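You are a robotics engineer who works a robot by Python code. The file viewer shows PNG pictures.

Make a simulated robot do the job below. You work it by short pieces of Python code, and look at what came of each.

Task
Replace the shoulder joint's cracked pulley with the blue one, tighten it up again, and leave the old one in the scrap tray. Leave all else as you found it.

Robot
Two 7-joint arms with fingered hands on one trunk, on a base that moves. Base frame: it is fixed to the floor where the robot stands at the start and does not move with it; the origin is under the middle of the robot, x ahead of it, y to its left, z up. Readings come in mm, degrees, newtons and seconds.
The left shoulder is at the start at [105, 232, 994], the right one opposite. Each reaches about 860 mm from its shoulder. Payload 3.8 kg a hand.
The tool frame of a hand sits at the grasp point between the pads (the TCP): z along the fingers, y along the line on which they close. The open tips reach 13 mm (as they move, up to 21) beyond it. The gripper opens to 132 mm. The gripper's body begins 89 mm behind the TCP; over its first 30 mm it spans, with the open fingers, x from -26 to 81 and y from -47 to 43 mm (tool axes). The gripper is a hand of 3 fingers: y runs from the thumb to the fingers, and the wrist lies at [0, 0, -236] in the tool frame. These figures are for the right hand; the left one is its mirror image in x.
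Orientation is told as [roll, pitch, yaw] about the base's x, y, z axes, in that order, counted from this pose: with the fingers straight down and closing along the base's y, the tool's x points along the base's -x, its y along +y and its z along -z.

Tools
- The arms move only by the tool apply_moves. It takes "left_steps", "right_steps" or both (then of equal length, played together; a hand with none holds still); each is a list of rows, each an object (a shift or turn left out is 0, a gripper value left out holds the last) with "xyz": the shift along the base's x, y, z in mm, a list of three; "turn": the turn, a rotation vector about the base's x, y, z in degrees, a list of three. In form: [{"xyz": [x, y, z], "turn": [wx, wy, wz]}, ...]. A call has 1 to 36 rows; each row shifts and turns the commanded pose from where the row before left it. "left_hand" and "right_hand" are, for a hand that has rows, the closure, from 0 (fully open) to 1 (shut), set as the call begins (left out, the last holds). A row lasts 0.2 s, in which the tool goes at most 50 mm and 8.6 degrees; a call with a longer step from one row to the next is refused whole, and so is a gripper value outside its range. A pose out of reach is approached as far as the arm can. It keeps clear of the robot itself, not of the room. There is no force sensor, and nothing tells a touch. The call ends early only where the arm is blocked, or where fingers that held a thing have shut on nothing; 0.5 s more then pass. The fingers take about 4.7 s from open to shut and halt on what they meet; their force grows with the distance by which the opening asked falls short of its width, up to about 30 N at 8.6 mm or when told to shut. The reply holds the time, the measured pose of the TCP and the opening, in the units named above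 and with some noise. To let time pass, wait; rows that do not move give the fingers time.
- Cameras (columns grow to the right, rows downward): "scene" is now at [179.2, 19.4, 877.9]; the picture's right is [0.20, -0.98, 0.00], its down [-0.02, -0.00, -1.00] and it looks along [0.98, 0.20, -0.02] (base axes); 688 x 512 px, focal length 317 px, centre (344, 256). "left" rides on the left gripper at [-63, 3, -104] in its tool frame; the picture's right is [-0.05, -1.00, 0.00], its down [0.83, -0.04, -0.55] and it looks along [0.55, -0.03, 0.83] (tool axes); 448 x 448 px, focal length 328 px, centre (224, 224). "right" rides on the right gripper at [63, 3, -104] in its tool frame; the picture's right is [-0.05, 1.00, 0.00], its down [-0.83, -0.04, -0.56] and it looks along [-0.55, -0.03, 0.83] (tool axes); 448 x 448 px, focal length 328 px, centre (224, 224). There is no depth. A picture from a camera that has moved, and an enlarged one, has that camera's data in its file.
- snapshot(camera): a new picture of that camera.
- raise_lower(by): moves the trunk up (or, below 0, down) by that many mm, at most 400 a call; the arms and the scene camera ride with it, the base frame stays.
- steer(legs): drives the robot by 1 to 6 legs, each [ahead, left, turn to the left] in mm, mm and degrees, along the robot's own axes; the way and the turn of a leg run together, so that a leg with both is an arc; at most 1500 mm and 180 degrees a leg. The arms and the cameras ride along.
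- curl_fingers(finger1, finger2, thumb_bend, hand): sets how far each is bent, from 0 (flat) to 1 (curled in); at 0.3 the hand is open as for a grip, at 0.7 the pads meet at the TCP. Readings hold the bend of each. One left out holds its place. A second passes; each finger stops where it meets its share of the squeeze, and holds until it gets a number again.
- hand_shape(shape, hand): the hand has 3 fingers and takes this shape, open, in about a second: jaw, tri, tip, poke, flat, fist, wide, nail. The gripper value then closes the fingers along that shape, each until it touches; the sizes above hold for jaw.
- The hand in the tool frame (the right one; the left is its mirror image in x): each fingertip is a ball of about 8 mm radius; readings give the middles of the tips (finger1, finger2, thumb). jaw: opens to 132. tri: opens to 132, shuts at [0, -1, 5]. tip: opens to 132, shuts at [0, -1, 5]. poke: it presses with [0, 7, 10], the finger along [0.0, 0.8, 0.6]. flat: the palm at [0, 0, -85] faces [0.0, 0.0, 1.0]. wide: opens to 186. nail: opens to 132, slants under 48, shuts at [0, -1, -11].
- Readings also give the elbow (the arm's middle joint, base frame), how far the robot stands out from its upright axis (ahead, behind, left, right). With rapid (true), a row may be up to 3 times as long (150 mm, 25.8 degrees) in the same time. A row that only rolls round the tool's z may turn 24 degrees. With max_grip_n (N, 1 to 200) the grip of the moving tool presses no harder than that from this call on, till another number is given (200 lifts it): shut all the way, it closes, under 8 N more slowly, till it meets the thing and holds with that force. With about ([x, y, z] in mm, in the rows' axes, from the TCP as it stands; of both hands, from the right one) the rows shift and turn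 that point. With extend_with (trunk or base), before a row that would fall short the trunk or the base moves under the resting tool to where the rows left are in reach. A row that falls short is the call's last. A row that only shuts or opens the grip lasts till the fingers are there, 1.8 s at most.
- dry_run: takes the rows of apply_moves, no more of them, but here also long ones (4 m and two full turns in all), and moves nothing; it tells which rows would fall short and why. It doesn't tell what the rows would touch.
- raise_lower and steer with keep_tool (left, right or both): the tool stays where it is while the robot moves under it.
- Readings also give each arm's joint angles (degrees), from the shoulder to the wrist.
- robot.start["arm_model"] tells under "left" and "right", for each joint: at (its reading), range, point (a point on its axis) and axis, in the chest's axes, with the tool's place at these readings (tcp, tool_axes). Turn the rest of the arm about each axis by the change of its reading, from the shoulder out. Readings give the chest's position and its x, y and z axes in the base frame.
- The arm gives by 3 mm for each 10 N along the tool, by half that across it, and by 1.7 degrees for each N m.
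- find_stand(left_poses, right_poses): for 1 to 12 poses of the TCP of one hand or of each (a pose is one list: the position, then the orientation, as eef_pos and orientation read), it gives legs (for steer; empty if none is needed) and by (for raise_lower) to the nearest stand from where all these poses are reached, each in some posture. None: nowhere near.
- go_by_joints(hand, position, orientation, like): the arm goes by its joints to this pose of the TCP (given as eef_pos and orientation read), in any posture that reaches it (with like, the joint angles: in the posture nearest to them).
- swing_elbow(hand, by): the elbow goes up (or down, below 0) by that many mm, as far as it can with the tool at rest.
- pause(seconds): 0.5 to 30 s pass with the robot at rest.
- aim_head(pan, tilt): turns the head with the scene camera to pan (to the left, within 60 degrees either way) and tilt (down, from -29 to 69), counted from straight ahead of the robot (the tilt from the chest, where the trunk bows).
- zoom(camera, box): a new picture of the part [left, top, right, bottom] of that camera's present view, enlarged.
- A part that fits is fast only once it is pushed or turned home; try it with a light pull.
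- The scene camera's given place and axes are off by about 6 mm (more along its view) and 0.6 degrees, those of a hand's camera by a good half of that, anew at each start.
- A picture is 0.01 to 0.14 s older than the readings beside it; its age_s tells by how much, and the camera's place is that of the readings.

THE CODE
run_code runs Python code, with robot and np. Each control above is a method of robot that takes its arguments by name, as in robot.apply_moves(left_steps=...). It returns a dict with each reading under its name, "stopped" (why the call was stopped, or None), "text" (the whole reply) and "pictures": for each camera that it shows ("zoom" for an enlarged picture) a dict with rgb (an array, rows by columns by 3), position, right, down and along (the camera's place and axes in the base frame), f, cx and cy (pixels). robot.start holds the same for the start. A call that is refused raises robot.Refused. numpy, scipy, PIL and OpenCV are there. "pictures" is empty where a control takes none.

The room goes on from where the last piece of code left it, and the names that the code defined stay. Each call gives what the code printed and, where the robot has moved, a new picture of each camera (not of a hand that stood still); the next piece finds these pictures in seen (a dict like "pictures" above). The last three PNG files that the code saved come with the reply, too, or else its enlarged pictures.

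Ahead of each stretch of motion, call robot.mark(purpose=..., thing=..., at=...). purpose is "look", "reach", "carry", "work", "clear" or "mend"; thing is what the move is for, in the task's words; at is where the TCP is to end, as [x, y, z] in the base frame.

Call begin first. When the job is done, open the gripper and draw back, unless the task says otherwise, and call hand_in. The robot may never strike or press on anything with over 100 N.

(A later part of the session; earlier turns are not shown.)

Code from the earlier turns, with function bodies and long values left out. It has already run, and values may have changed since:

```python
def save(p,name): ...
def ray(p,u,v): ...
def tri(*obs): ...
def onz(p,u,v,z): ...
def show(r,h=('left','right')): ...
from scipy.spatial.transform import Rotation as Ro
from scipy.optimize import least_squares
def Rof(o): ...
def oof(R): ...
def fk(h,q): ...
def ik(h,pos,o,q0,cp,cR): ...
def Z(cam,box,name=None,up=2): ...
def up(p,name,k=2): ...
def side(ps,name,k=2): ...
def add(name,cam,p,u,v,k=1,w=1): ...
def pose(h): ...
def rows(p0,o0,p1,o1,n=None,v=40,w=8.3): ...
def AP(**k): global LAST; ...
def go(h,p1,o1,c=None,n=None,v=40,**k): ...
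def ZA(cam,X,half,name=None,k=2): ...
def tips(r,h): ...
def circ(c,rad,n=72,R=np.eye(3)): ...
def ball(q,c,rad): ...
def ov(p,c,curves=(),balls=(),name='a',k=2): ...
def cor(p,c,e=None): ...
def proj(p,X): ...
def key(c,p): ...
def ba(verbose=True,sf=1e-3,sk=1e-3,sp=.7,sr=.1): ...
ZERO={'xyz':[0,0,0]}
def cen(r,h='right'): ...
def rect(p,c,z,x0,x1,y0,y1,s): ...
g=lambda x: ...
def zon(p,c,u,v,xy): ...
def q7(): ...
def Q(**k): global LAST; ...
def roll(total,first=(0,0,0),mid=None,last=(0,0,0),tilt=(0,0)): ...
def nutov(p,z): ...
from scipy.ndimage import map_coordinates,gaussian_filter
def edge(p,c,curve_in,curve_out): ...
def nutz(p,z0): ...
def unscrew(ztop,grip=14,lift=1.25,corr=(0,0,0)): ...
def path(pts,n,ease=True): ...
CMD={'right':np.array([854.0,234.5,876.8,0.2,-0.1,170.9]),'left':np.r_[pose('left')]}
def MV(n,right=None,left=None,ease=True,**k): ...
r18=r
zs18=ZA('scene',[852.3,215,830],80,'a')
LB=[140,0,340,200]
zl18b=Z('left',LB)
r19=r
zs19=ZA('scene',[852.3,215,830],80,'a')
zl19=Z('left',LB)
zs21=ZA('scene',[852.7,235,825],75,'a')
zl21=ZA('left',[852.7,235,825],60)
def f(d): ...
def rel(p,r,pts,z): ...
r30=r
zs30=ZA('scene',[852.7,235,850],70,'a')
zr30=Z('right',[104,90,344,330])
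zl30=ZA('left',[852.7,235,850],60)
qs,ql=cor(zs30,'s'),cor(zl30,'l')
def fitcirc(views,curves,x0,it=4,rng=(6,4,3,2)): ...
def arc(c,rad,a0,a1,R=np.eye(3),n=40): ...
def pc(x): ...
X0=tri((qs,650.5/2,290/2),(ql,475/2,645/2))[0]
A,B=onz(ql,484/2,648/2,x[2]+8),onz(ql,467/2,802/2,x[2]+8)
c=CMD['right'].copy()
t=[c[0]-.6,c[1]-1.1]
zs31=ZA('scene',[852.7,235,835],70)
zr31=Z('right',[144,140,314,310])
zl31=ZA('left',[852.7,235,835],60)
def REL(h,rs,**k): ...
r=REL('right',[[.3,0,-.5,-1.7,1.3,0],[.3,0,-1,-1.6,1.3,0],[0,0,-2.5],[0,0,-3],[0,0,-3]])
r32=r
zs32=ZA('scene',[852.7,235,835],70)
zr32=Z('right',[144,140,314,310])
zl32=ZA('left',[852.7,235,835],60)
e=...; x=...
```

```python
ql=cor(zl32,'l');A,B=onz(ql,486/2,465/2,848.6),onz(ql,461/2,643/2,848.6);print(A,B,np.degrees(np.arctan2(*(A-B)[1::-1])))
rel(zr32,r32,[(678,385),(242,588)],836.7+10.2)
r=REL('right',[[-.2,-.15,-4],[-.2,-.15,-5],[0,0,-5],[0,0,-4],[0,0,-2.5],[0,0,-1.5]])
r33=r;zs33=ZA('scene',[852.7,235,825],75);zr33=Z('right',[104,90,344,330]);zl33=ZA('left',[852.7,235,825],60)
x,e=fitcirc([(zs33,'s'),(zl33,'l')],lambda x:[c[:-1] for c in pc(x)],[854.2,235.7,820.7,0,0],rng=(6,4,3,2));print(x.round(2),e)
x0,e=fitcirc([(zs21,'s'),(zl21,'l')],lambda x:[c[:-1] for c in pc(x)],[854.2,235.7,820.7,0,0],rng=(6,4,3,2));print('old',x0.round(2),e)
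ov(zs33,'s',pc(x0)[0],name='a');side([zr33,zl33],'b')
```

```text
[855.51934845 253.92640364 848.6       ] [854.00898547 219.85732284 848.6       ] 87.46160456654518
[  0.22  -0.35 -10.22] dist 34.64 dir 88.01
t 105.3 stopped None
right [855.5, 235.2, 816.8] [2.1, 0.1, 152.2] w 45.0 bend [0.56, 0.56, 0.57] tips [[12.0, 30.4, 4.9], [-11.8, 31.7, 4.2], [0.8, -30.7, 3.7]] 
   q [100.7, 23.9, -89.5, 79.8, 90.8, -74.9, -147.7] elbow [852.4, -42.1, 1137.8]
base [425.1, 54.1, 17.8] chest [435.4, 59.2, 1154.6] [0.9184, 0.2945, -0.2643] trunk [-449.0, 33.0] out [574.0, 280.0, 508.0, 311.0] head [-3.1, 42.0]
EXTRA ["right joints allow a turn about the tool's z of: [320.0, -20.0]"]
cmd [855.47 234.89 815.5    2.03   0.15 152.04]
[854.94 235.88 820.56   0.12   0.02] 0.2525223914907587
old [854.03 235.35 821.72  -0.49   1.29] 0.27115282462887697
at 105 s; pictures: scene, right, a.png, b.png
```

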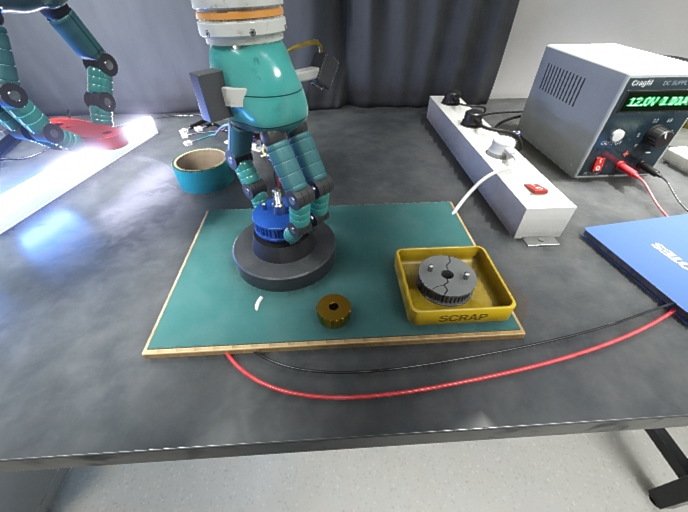

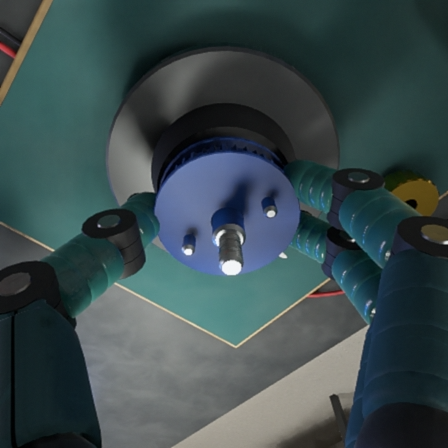

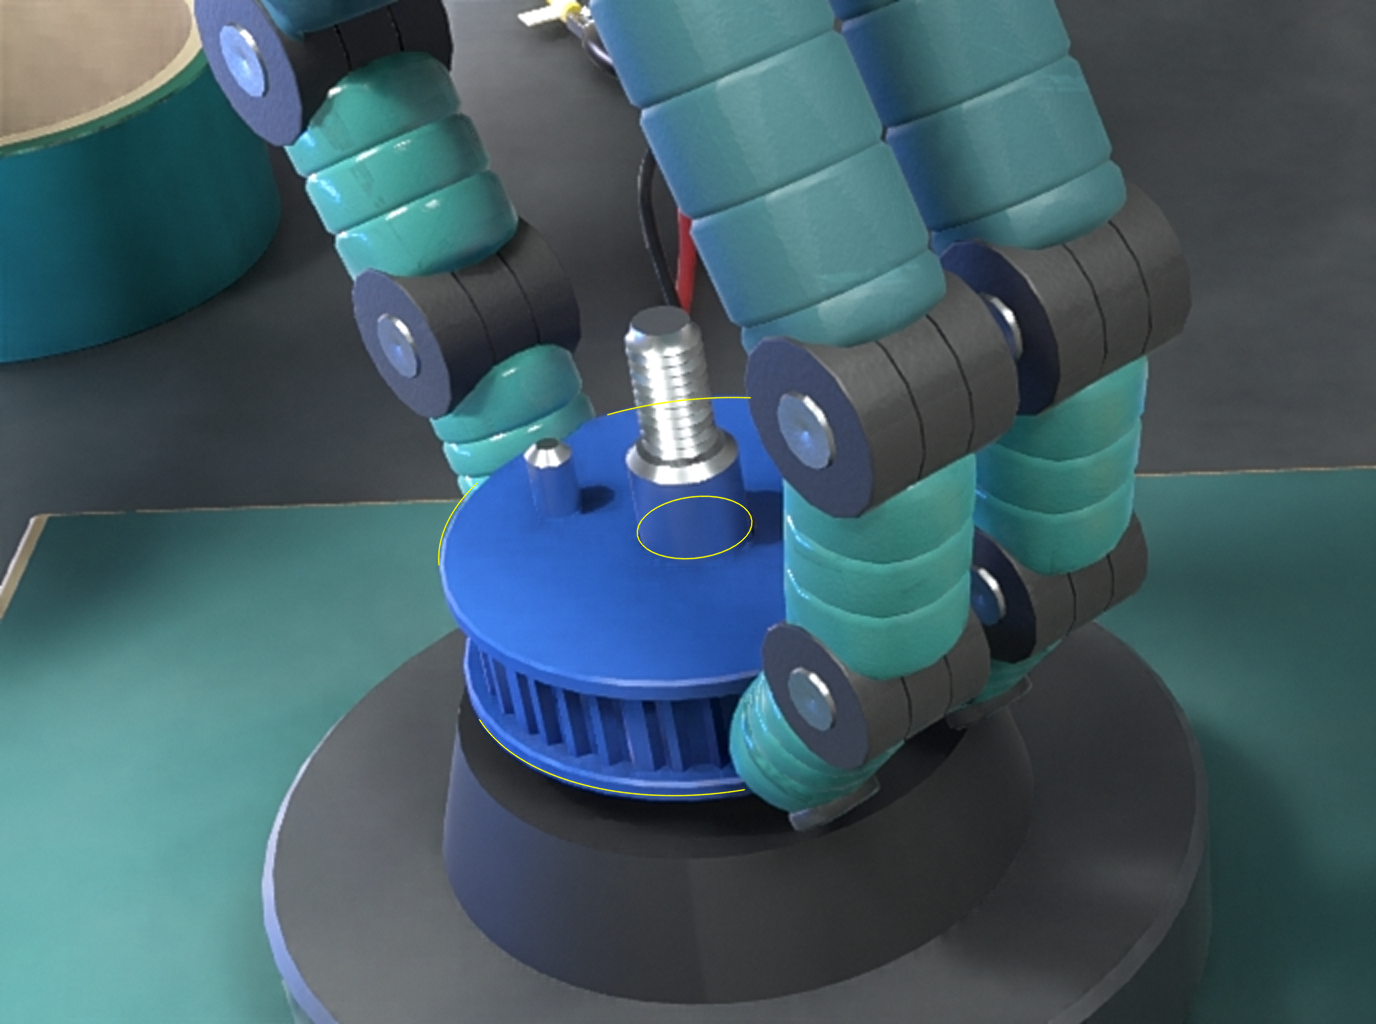

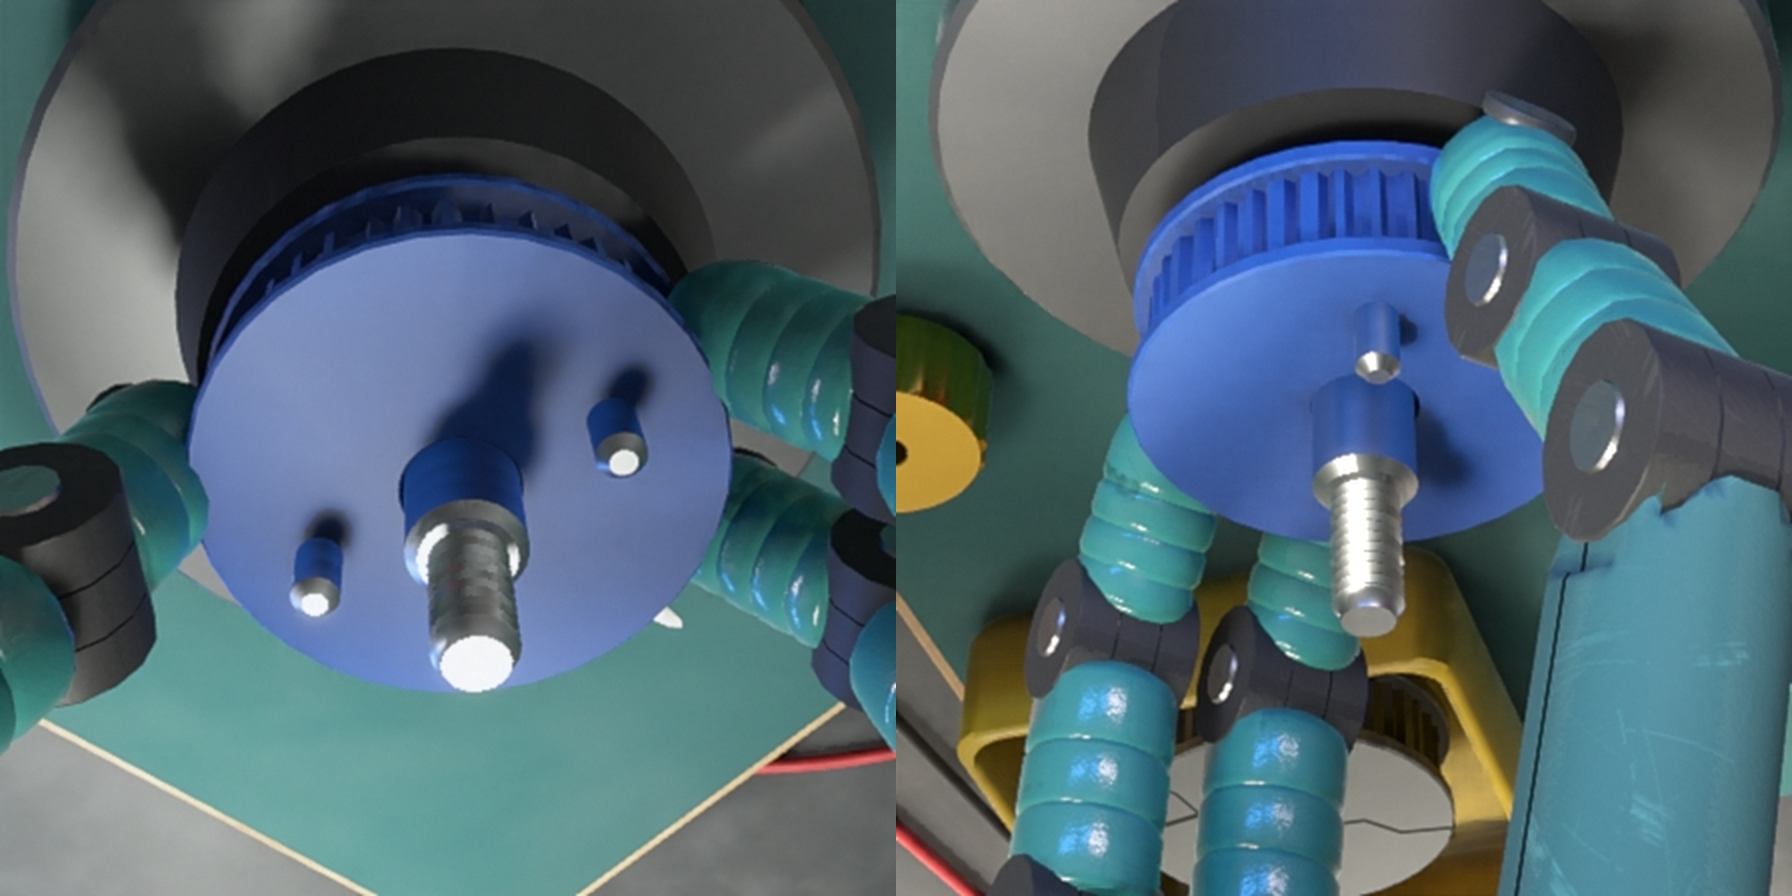

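```python
robot.mark(purpose='clear',thing='blue pulley',at=[830,20,890])
r=AP(right_steps=[ZERO],right_hand=.49)
c=CMD['right'].copy()
Rw=[[c[0],c[1],895,0,0,152],[845,170,895,0,0,156],[830,20,890,0,0,165]]
Rs=[{'xyz':[0,0,12]},{'xyz':[0,0,22]}]+path([c+[0,0,34,0,0,0]]+Rw,8)+[ZERO]*3
Lw=[[852.6,200.7,890,0,0,88],[852.6,200.7,868,0,0,88]]
Ls=[ZERO]*4+path([CMD['left']]+Lw,9)
robot.mark(purpose='carry',thing='red link onto the pulley pins',at=[852.6,200.7,834])
r=AP(left_steps=Ls,right_steps=Rs)
CMD['left']=np.array(Lw[-1],float);CMD['right']=np.array(Rw[-1],float)
r34=r;zs34=ZA('scene',[852.3,215,840],85,'a');zl34=Z('left',LB);side([zl19,zl34],'b')
```

```text
t 106.7 stopped None
right [856.2, 233.8, 816.1] [2.1, 0.1, 152.2] w 66.9 bend [0.5, 0.5, 0.5] tips [[11.8, 41.2, 5.4], [-12.4, 40.5, 4.9], [0.2, -42.4, 4.4]] 
   q [100.6, 23.8, -89.5, 79.8, 90.7, -74.9, -147.7] elbow [852.4, -42.1, 1137.8]
base [425.1, 54.1, 17.8] chest [435.6, 59.3, 1154.5] [0.9183, 0.2945, -0.2647] trunk [-449.0, 33.0] out [575.0, 280.0, 508.0, 311.0] head [-3.1, 42.0]
EXTRA ["right joints allow a turn about the tool's z of: [320.0, -20.0]"]
t 109.7 stopped None
left [850.6, 201.2, 866.8] [0.0, -0.2, 88.2] w 27.7 bend [0.61, 0.62, 0.62] tips [[-12.4, 23.9, 5.3], [12.4, 20.6, 5.3], [0.3, -22.4, 3.6]] 
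   q [94.9, 35.0, -76.4, 95.7, -95.8, 85.1, 60.9] elbow [690.0, 449.8, 1131.9]
right [831.7, 21.3, 890.7] [0.3, 0.1, 164.8] w 66.7 bend [0.5, 0.5, 0.5] tips [[11.8, 41.2, 5.4], [-12.4, 40.5, 4.9], [0.2, -42.4, 4.4]] 
   q [101.0, 65.9, -88.6, 126.5, 89.5, -74.1, -155.2] elbow [852.4, -263.9, 1206.6]
base [425.1, 54.1, 17.8] chest [435.6, 59.3, 1154.6] [0.9183, 0.2945, -0.2644] trunk [-449.0, 33.0] out [512.0, 280.0, 352.0, 507.0] head [-3.1, 42.0]
EXTRA ["left joints allow a turn about the tool's z of: [230.0, -110.0]", "right joints allow a turn about the tool's z of: [320.0, -10.0]"]
at 110 s; pictures: scene, right, left, a.png, b.png
```

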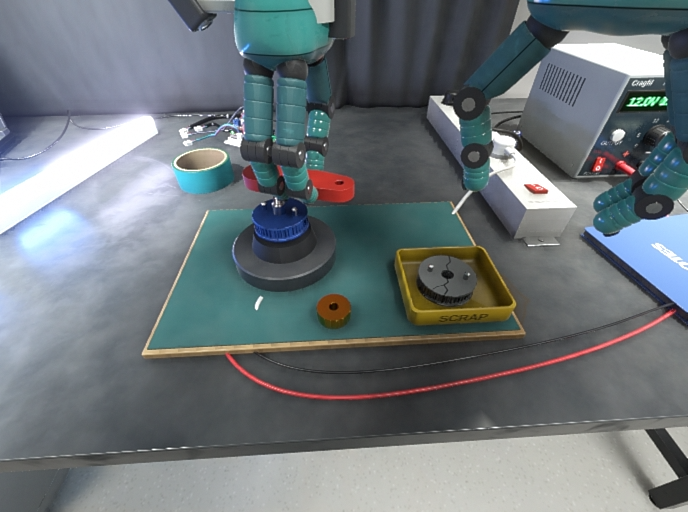

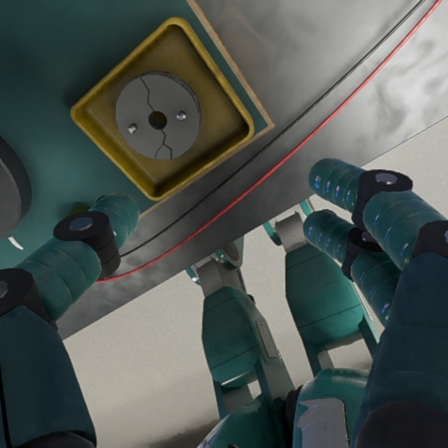

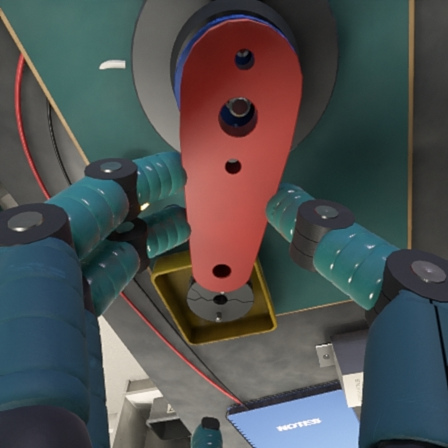

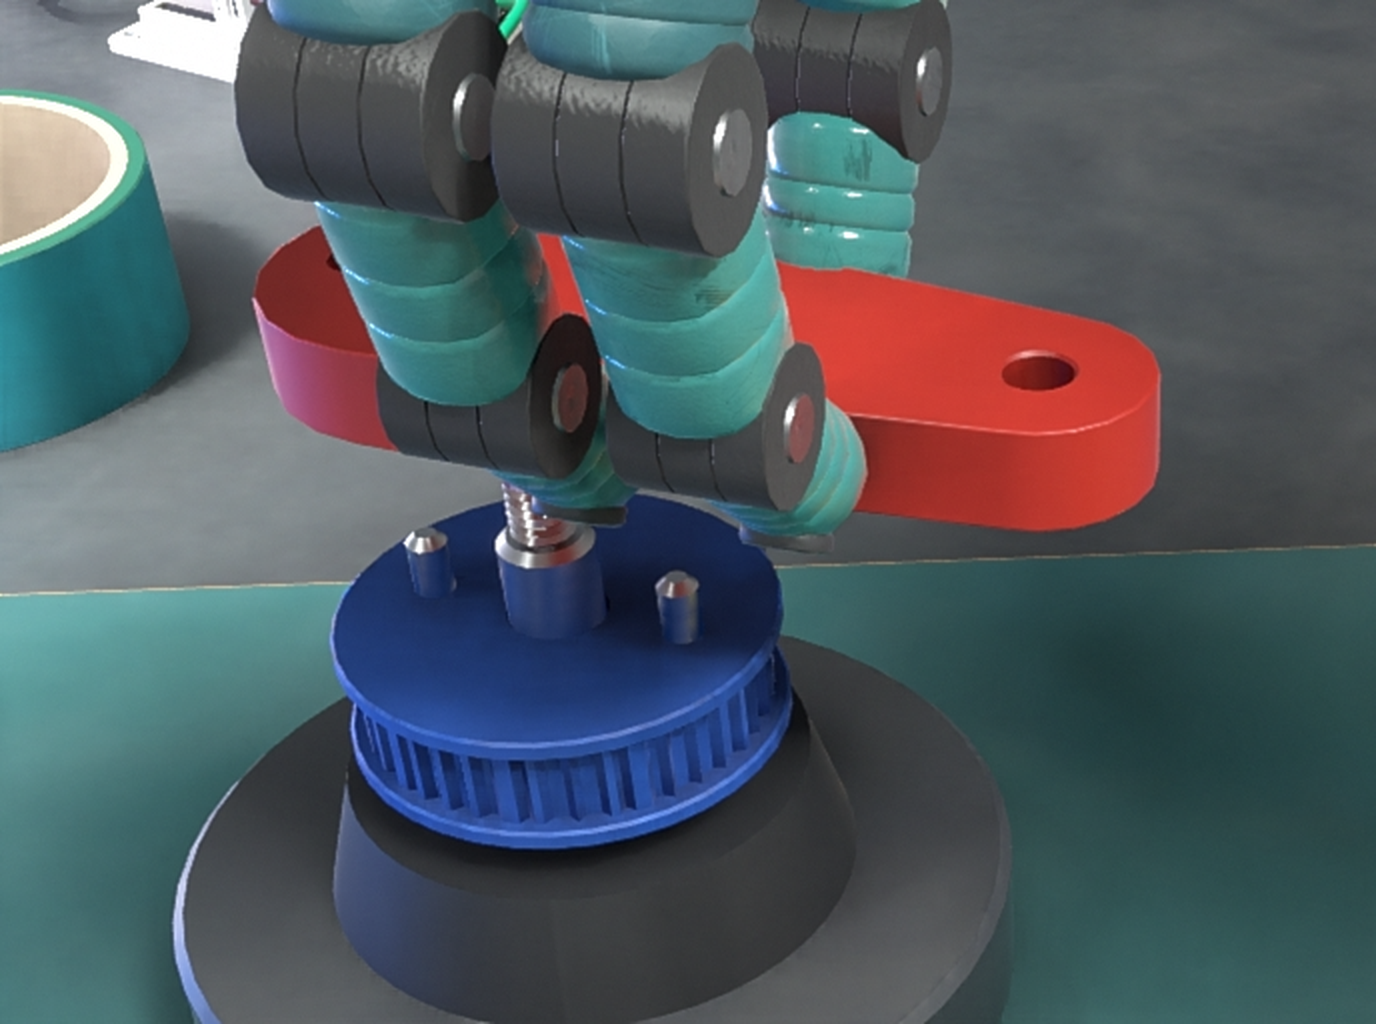

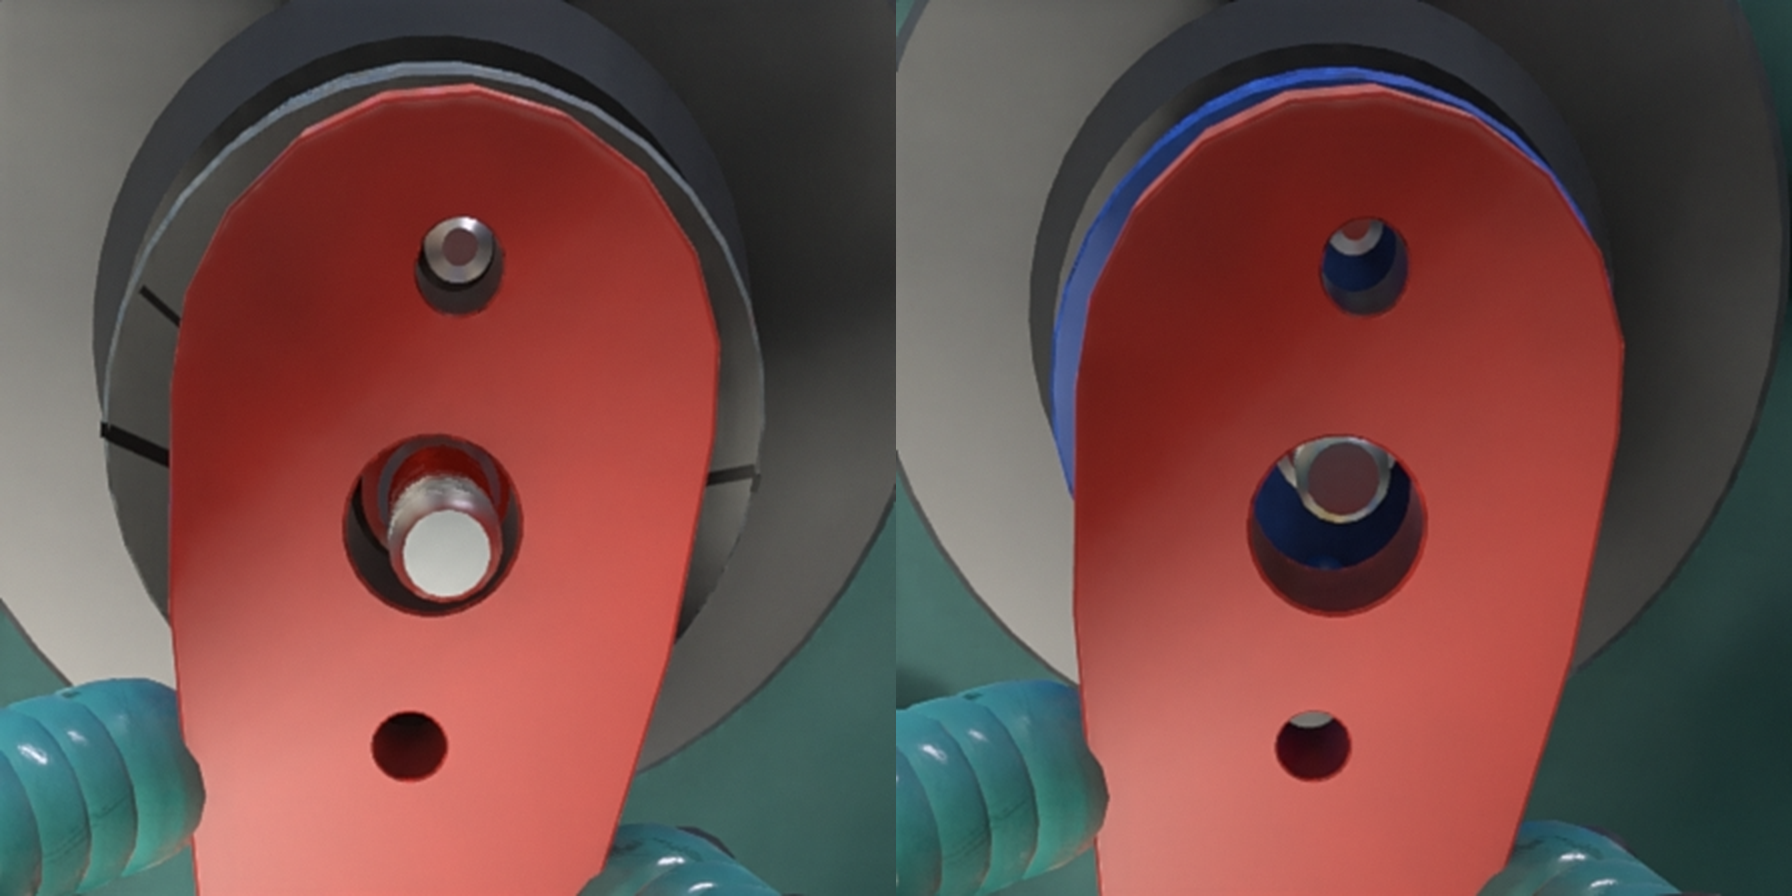

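```python
def la(p,r,holes,stud,pin):
    q=cor(p,'l');z=r['left_eef_pos'][2]+.1
    H=[onz(q,u/2,v/2,z) for u,v in holes];S_=onz(q,stud[0]/2,stud[1]/2,848.2);P=onz(q,pin[0]/2,pin[1]/2,829.6)
    print('stud-hole',(S_-H[1])[:2].round(2),'pin-hole',(P-H[0])[:2].round(2),'link dir',np.degrees(np.arctan2(*(H[0]-H[2])[1::-1])).round(2),'pin dir',np.degrees(np.arctan2(*(P-S_)[1::-1])).round(2),S_.round(1))
la(zl18b,r18,[(460,267),(433,526),(409,746)],(442,598),(456.5,262))
la(zl19,r19,[(460,266),(433,525),(409,746)],(446.5,553),(458,246))
la(zl34,r34,[(468,267),(441,526),(417,746)],(449,476),(460,223))
q=cor(zs34,'s');A,B=onz(q,425/2,531/2,829.6),onz(q,677/2,576/2,829.6);print(A,B,np.degrees(np.arctan2(*(A-B)[1::-1])))
print('end hole',onz(q,1039/2,370/2,866.9),onz(cor(zs18,'s'),1065/2,560/2,833.7),onz(cor(zs19,'s'),1062/2,483/2,844.3))
```

```text
stud-hole [ 0.15 -0.5 ] pin-hole [-0.04 -0.2 ] link dir 86.03 pin dir 86.88 [855.7 235.9 848.2]
stud-hole [ 0.87 -0.85] pin-hole [ 0.53 -0.44] link dir 86.04 pin dir 87.37 [854.8 235.7 848.2]
stud-hole [ 1.36 -1.08] pin-hole [ 1.22 -1.09] link dir 86.24 pin dir 86.87 [854.4 236.2 848.2]
[854.8317603 252.1926257 829.6      ] [853.33531443 218.02907325 829.6       ] 87.49191010196765
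end hole [848.54602184 170.37018371 866.9       ] [849.19717259 169.48909442 833.7       ] [847.94820992 169.50632968 844.3       ]
at 110 s; pictures: none, as the robot has not moved
```

```python
r=REL('left',[[.5,-.4,-3,0,0,.4],[.5,-.4,-5,0,0,.4],[0,0,-6],[0,0,-4],[0,0,-2]])
r35=r;zs35=ZA('scene',[852.3,215,835],85,'a');zl35=Z('left',LB);side([zl19,zl35],'b')
```

```text
t 111.1 stopped None
left [852.7, 200.7, 846.4] [0.0, -0.2, 89.0] w 27.7 bend [0.61, 0.62, 0.62] tips [[-12.4, 23.9, 5.3], [12.4, 20.6, 5.3], [0.3, -22.4, 3.6]] 
   q [93.3, 33.9, -77.5, 94.2, -97.5, 83.6, 61.1] elbow [691.8, 447.0, 1120.6]
base [425.1, 54.1, 17.8] chest [435.5, 59.3, 1154.6] [0.9184, 0.2945, -0.2643] trunk [-449.0, 33.0] out [515.0, 280.0, 350.0, 507.0] head [-3.1, 42.0]
EXTRA ["left joints allow a turn about the tool's z of: [230.0, -110.0]"]
cmd [853.6 199.9 848.    0.    0.   88.8]
at 111 s; pictures: scene, left, a.png, b.png
```

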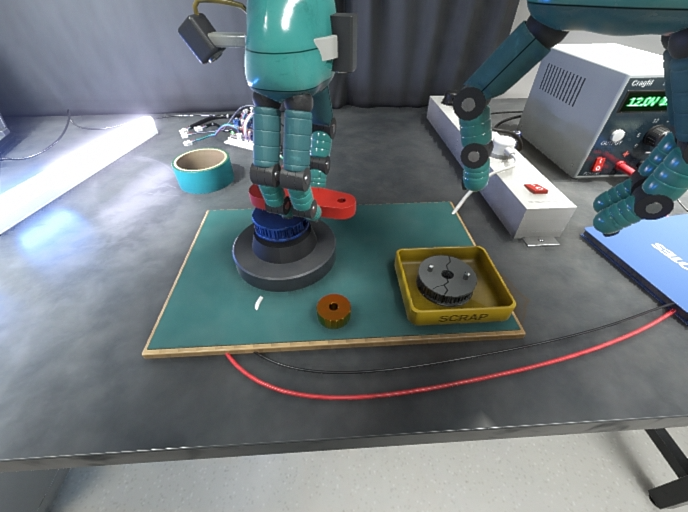

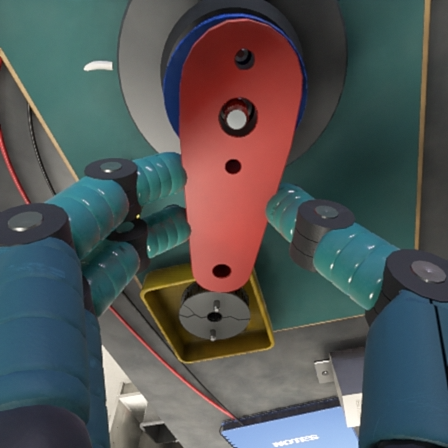

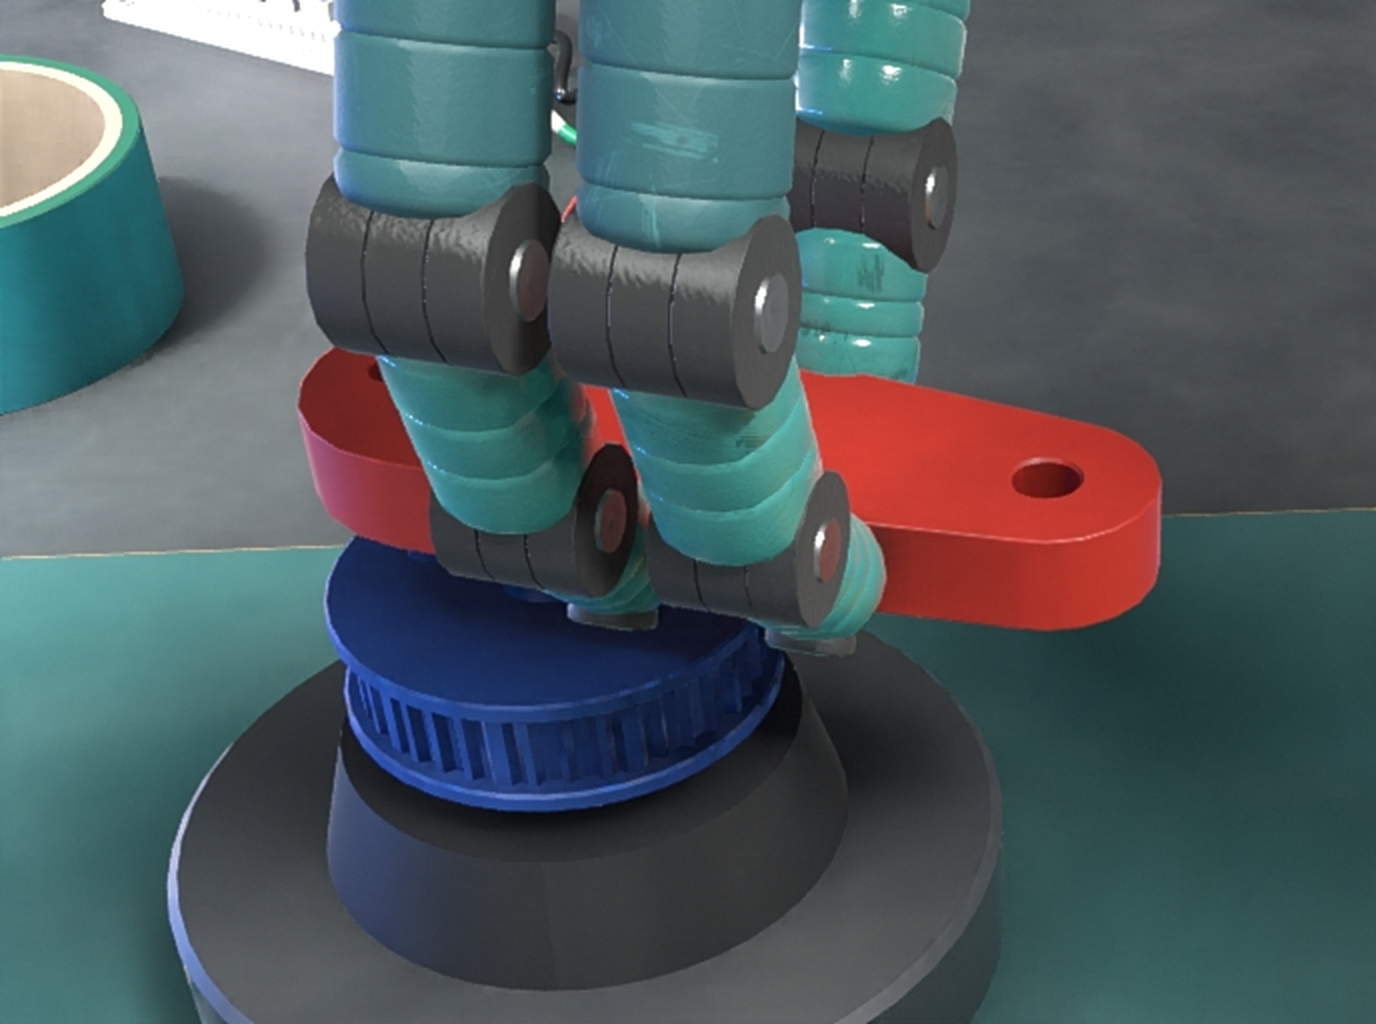

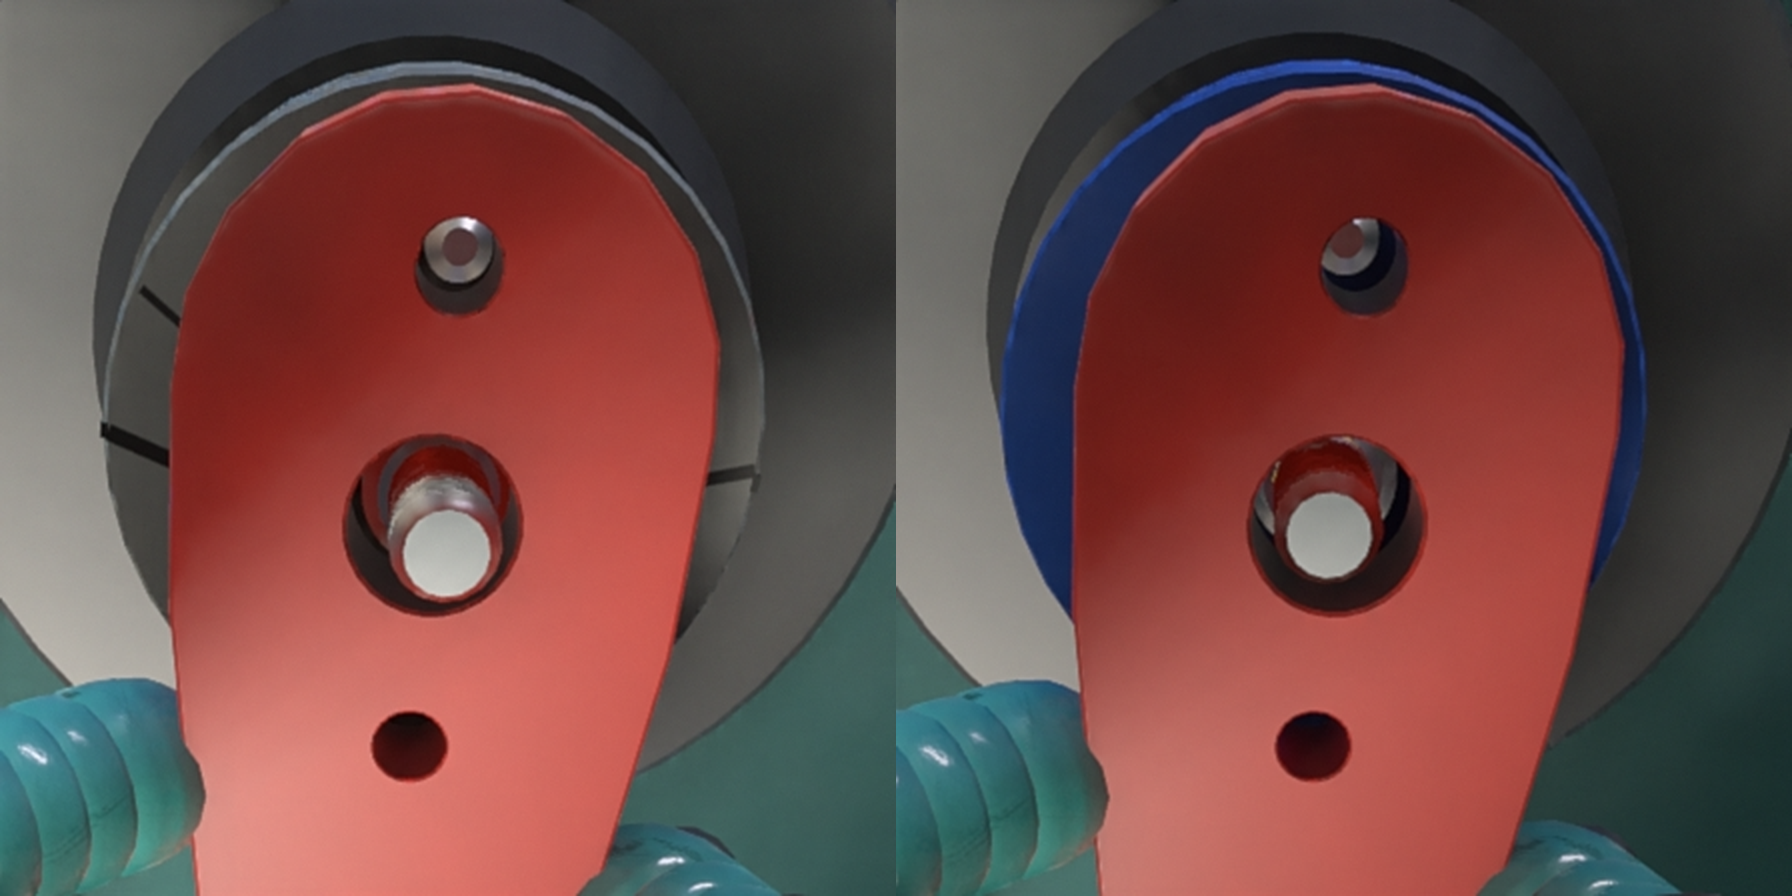

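```python
la(zl35,r35,[(468,267),(441,526),(417,746)],(433,535),(451,241))
r=REL('left',[[-.4,-.2,-1.5],[-.3,0,-2],[0,0,-2],[0,0,-2],[0,0,-2]])
r36=r;zs36=ZA('scene',[852.3,215,830],80,'a');zl36=Z('left',LB);side([zl18b,zl36],'b')
```

```text
stud-hole [-0.63 -0.19] pin-hole [-0.43 -0.3 ] link dir 87.13 pin dir 86.56 [854.8 234.9 848.2]
t 112.4 stopped None
left [851.6, 199.2, 837.2] [0.0, -0.2, 89.0] w 27.7 bend [0.61, 0.62, 0.62] tips [[-12.4, 23.9, 5.3], [12.4, 20.6, 5.3], [0.3, -22.4, 3.6]] 
   q [92.6, 33.5, -78.1, 93.9, -98.4, 82.9, 61.2] elbow [692.4, 446.0, 1116.2]
base [425.2, 54.1, 17.8] chest [435.6, 59.3, 1154.6] [0.9183, 0.2945, -0.2644] trunk [-449.0, 33.0] out [513.0, 280.0, 350.0, 507.0] head [-3.1, 42.0]
EXTRA ["left joints allow a turn about the tool's z of: [230.0, -110.0]"]
cmd [852.9 199.7 838.5   0.    0.   88.8]
at 112 s; pictures: scene, left, a.png, b.png
```

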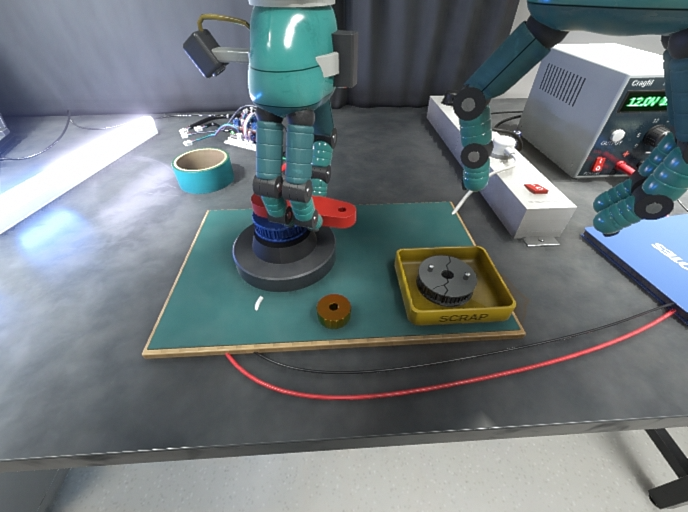

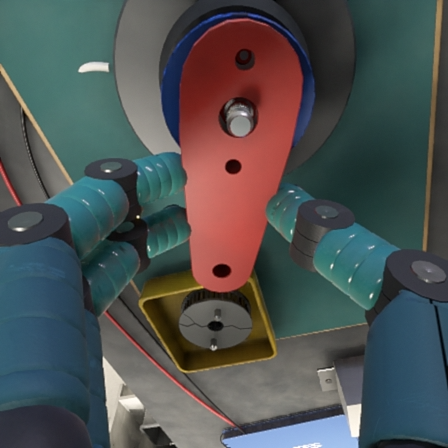

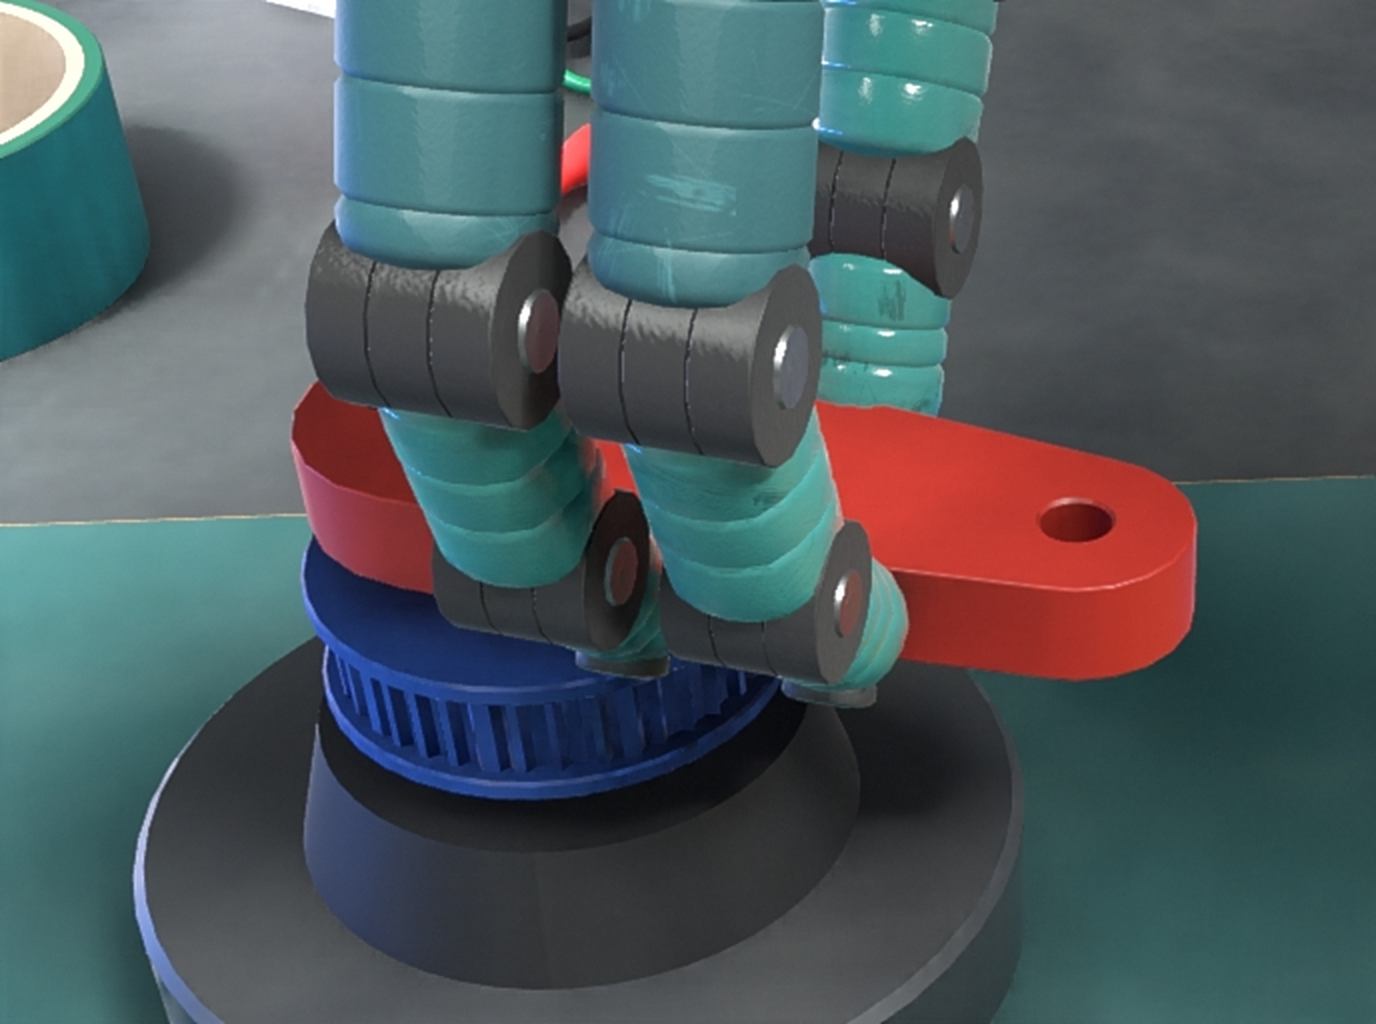

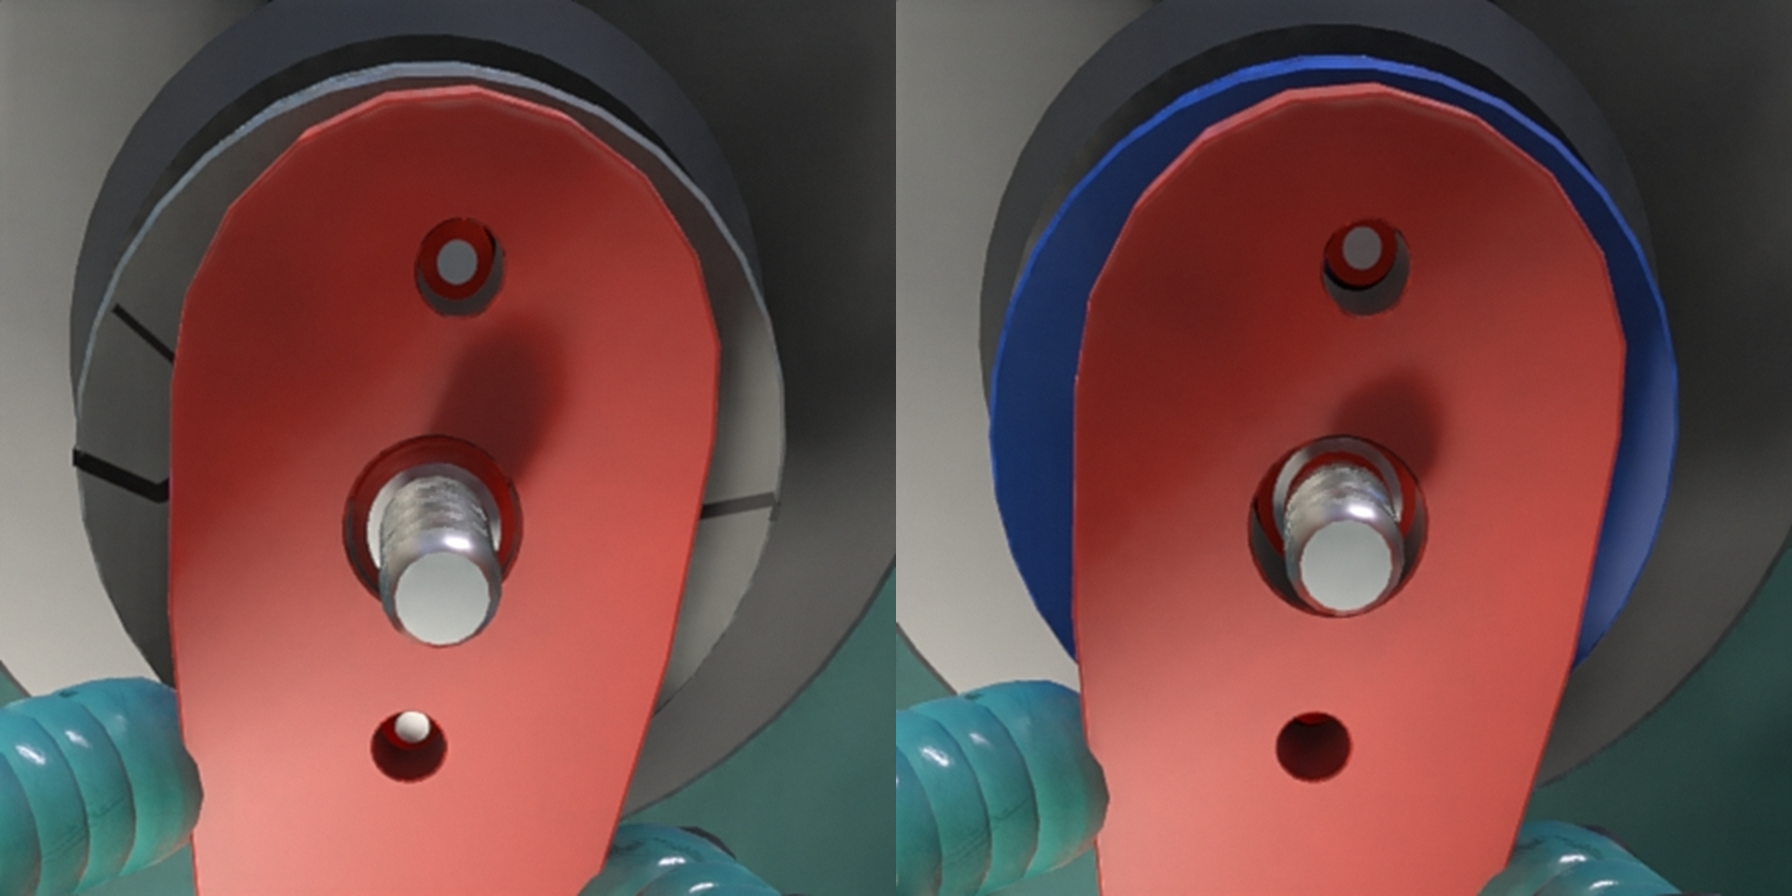

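```python
r=REL('left',[[.1,.2,-2],[0,.1,-2],[0,0,-1.2]])
r37=r;zs37=ZA('scene',[852.3,215,830],80,'a');zl37=Z('left',LB);side([zl18b,zl37],'b')
```

```text
t 113.3 stopped None
left [852.9, 199.8, 832.3] [0.0, -0.2, 89.0] w 27.7 bend [0.61, 0.62, 0.62] tips [[-12.4, 23.9, 5.3], [12.4, 20.6, 5.3], [0.3, -22.4, 3.6]] 
   q [92.2, 33.3, -78.4, 93.7, -98.8, 82.5, 61.1] elbow [690.9, 444.2, 1115.2]
base [425.2, 54.1, 17.8] chest [435.6, 59.3, 1154.6] [0.9184, 0.2945, -0.2642] trunk [-449.0, 33.0] out [513.0, 280.0, 350.0, 507.0] head [-3.1, 42.0]
EXTRA ["left joints allow a turn about the tool's z of: [230.0, -110.0]"]
cmd [853.  200.  833.3   0.    0.   88.8]
at 113 s; pictures: scene, left, a.png, b.png
```

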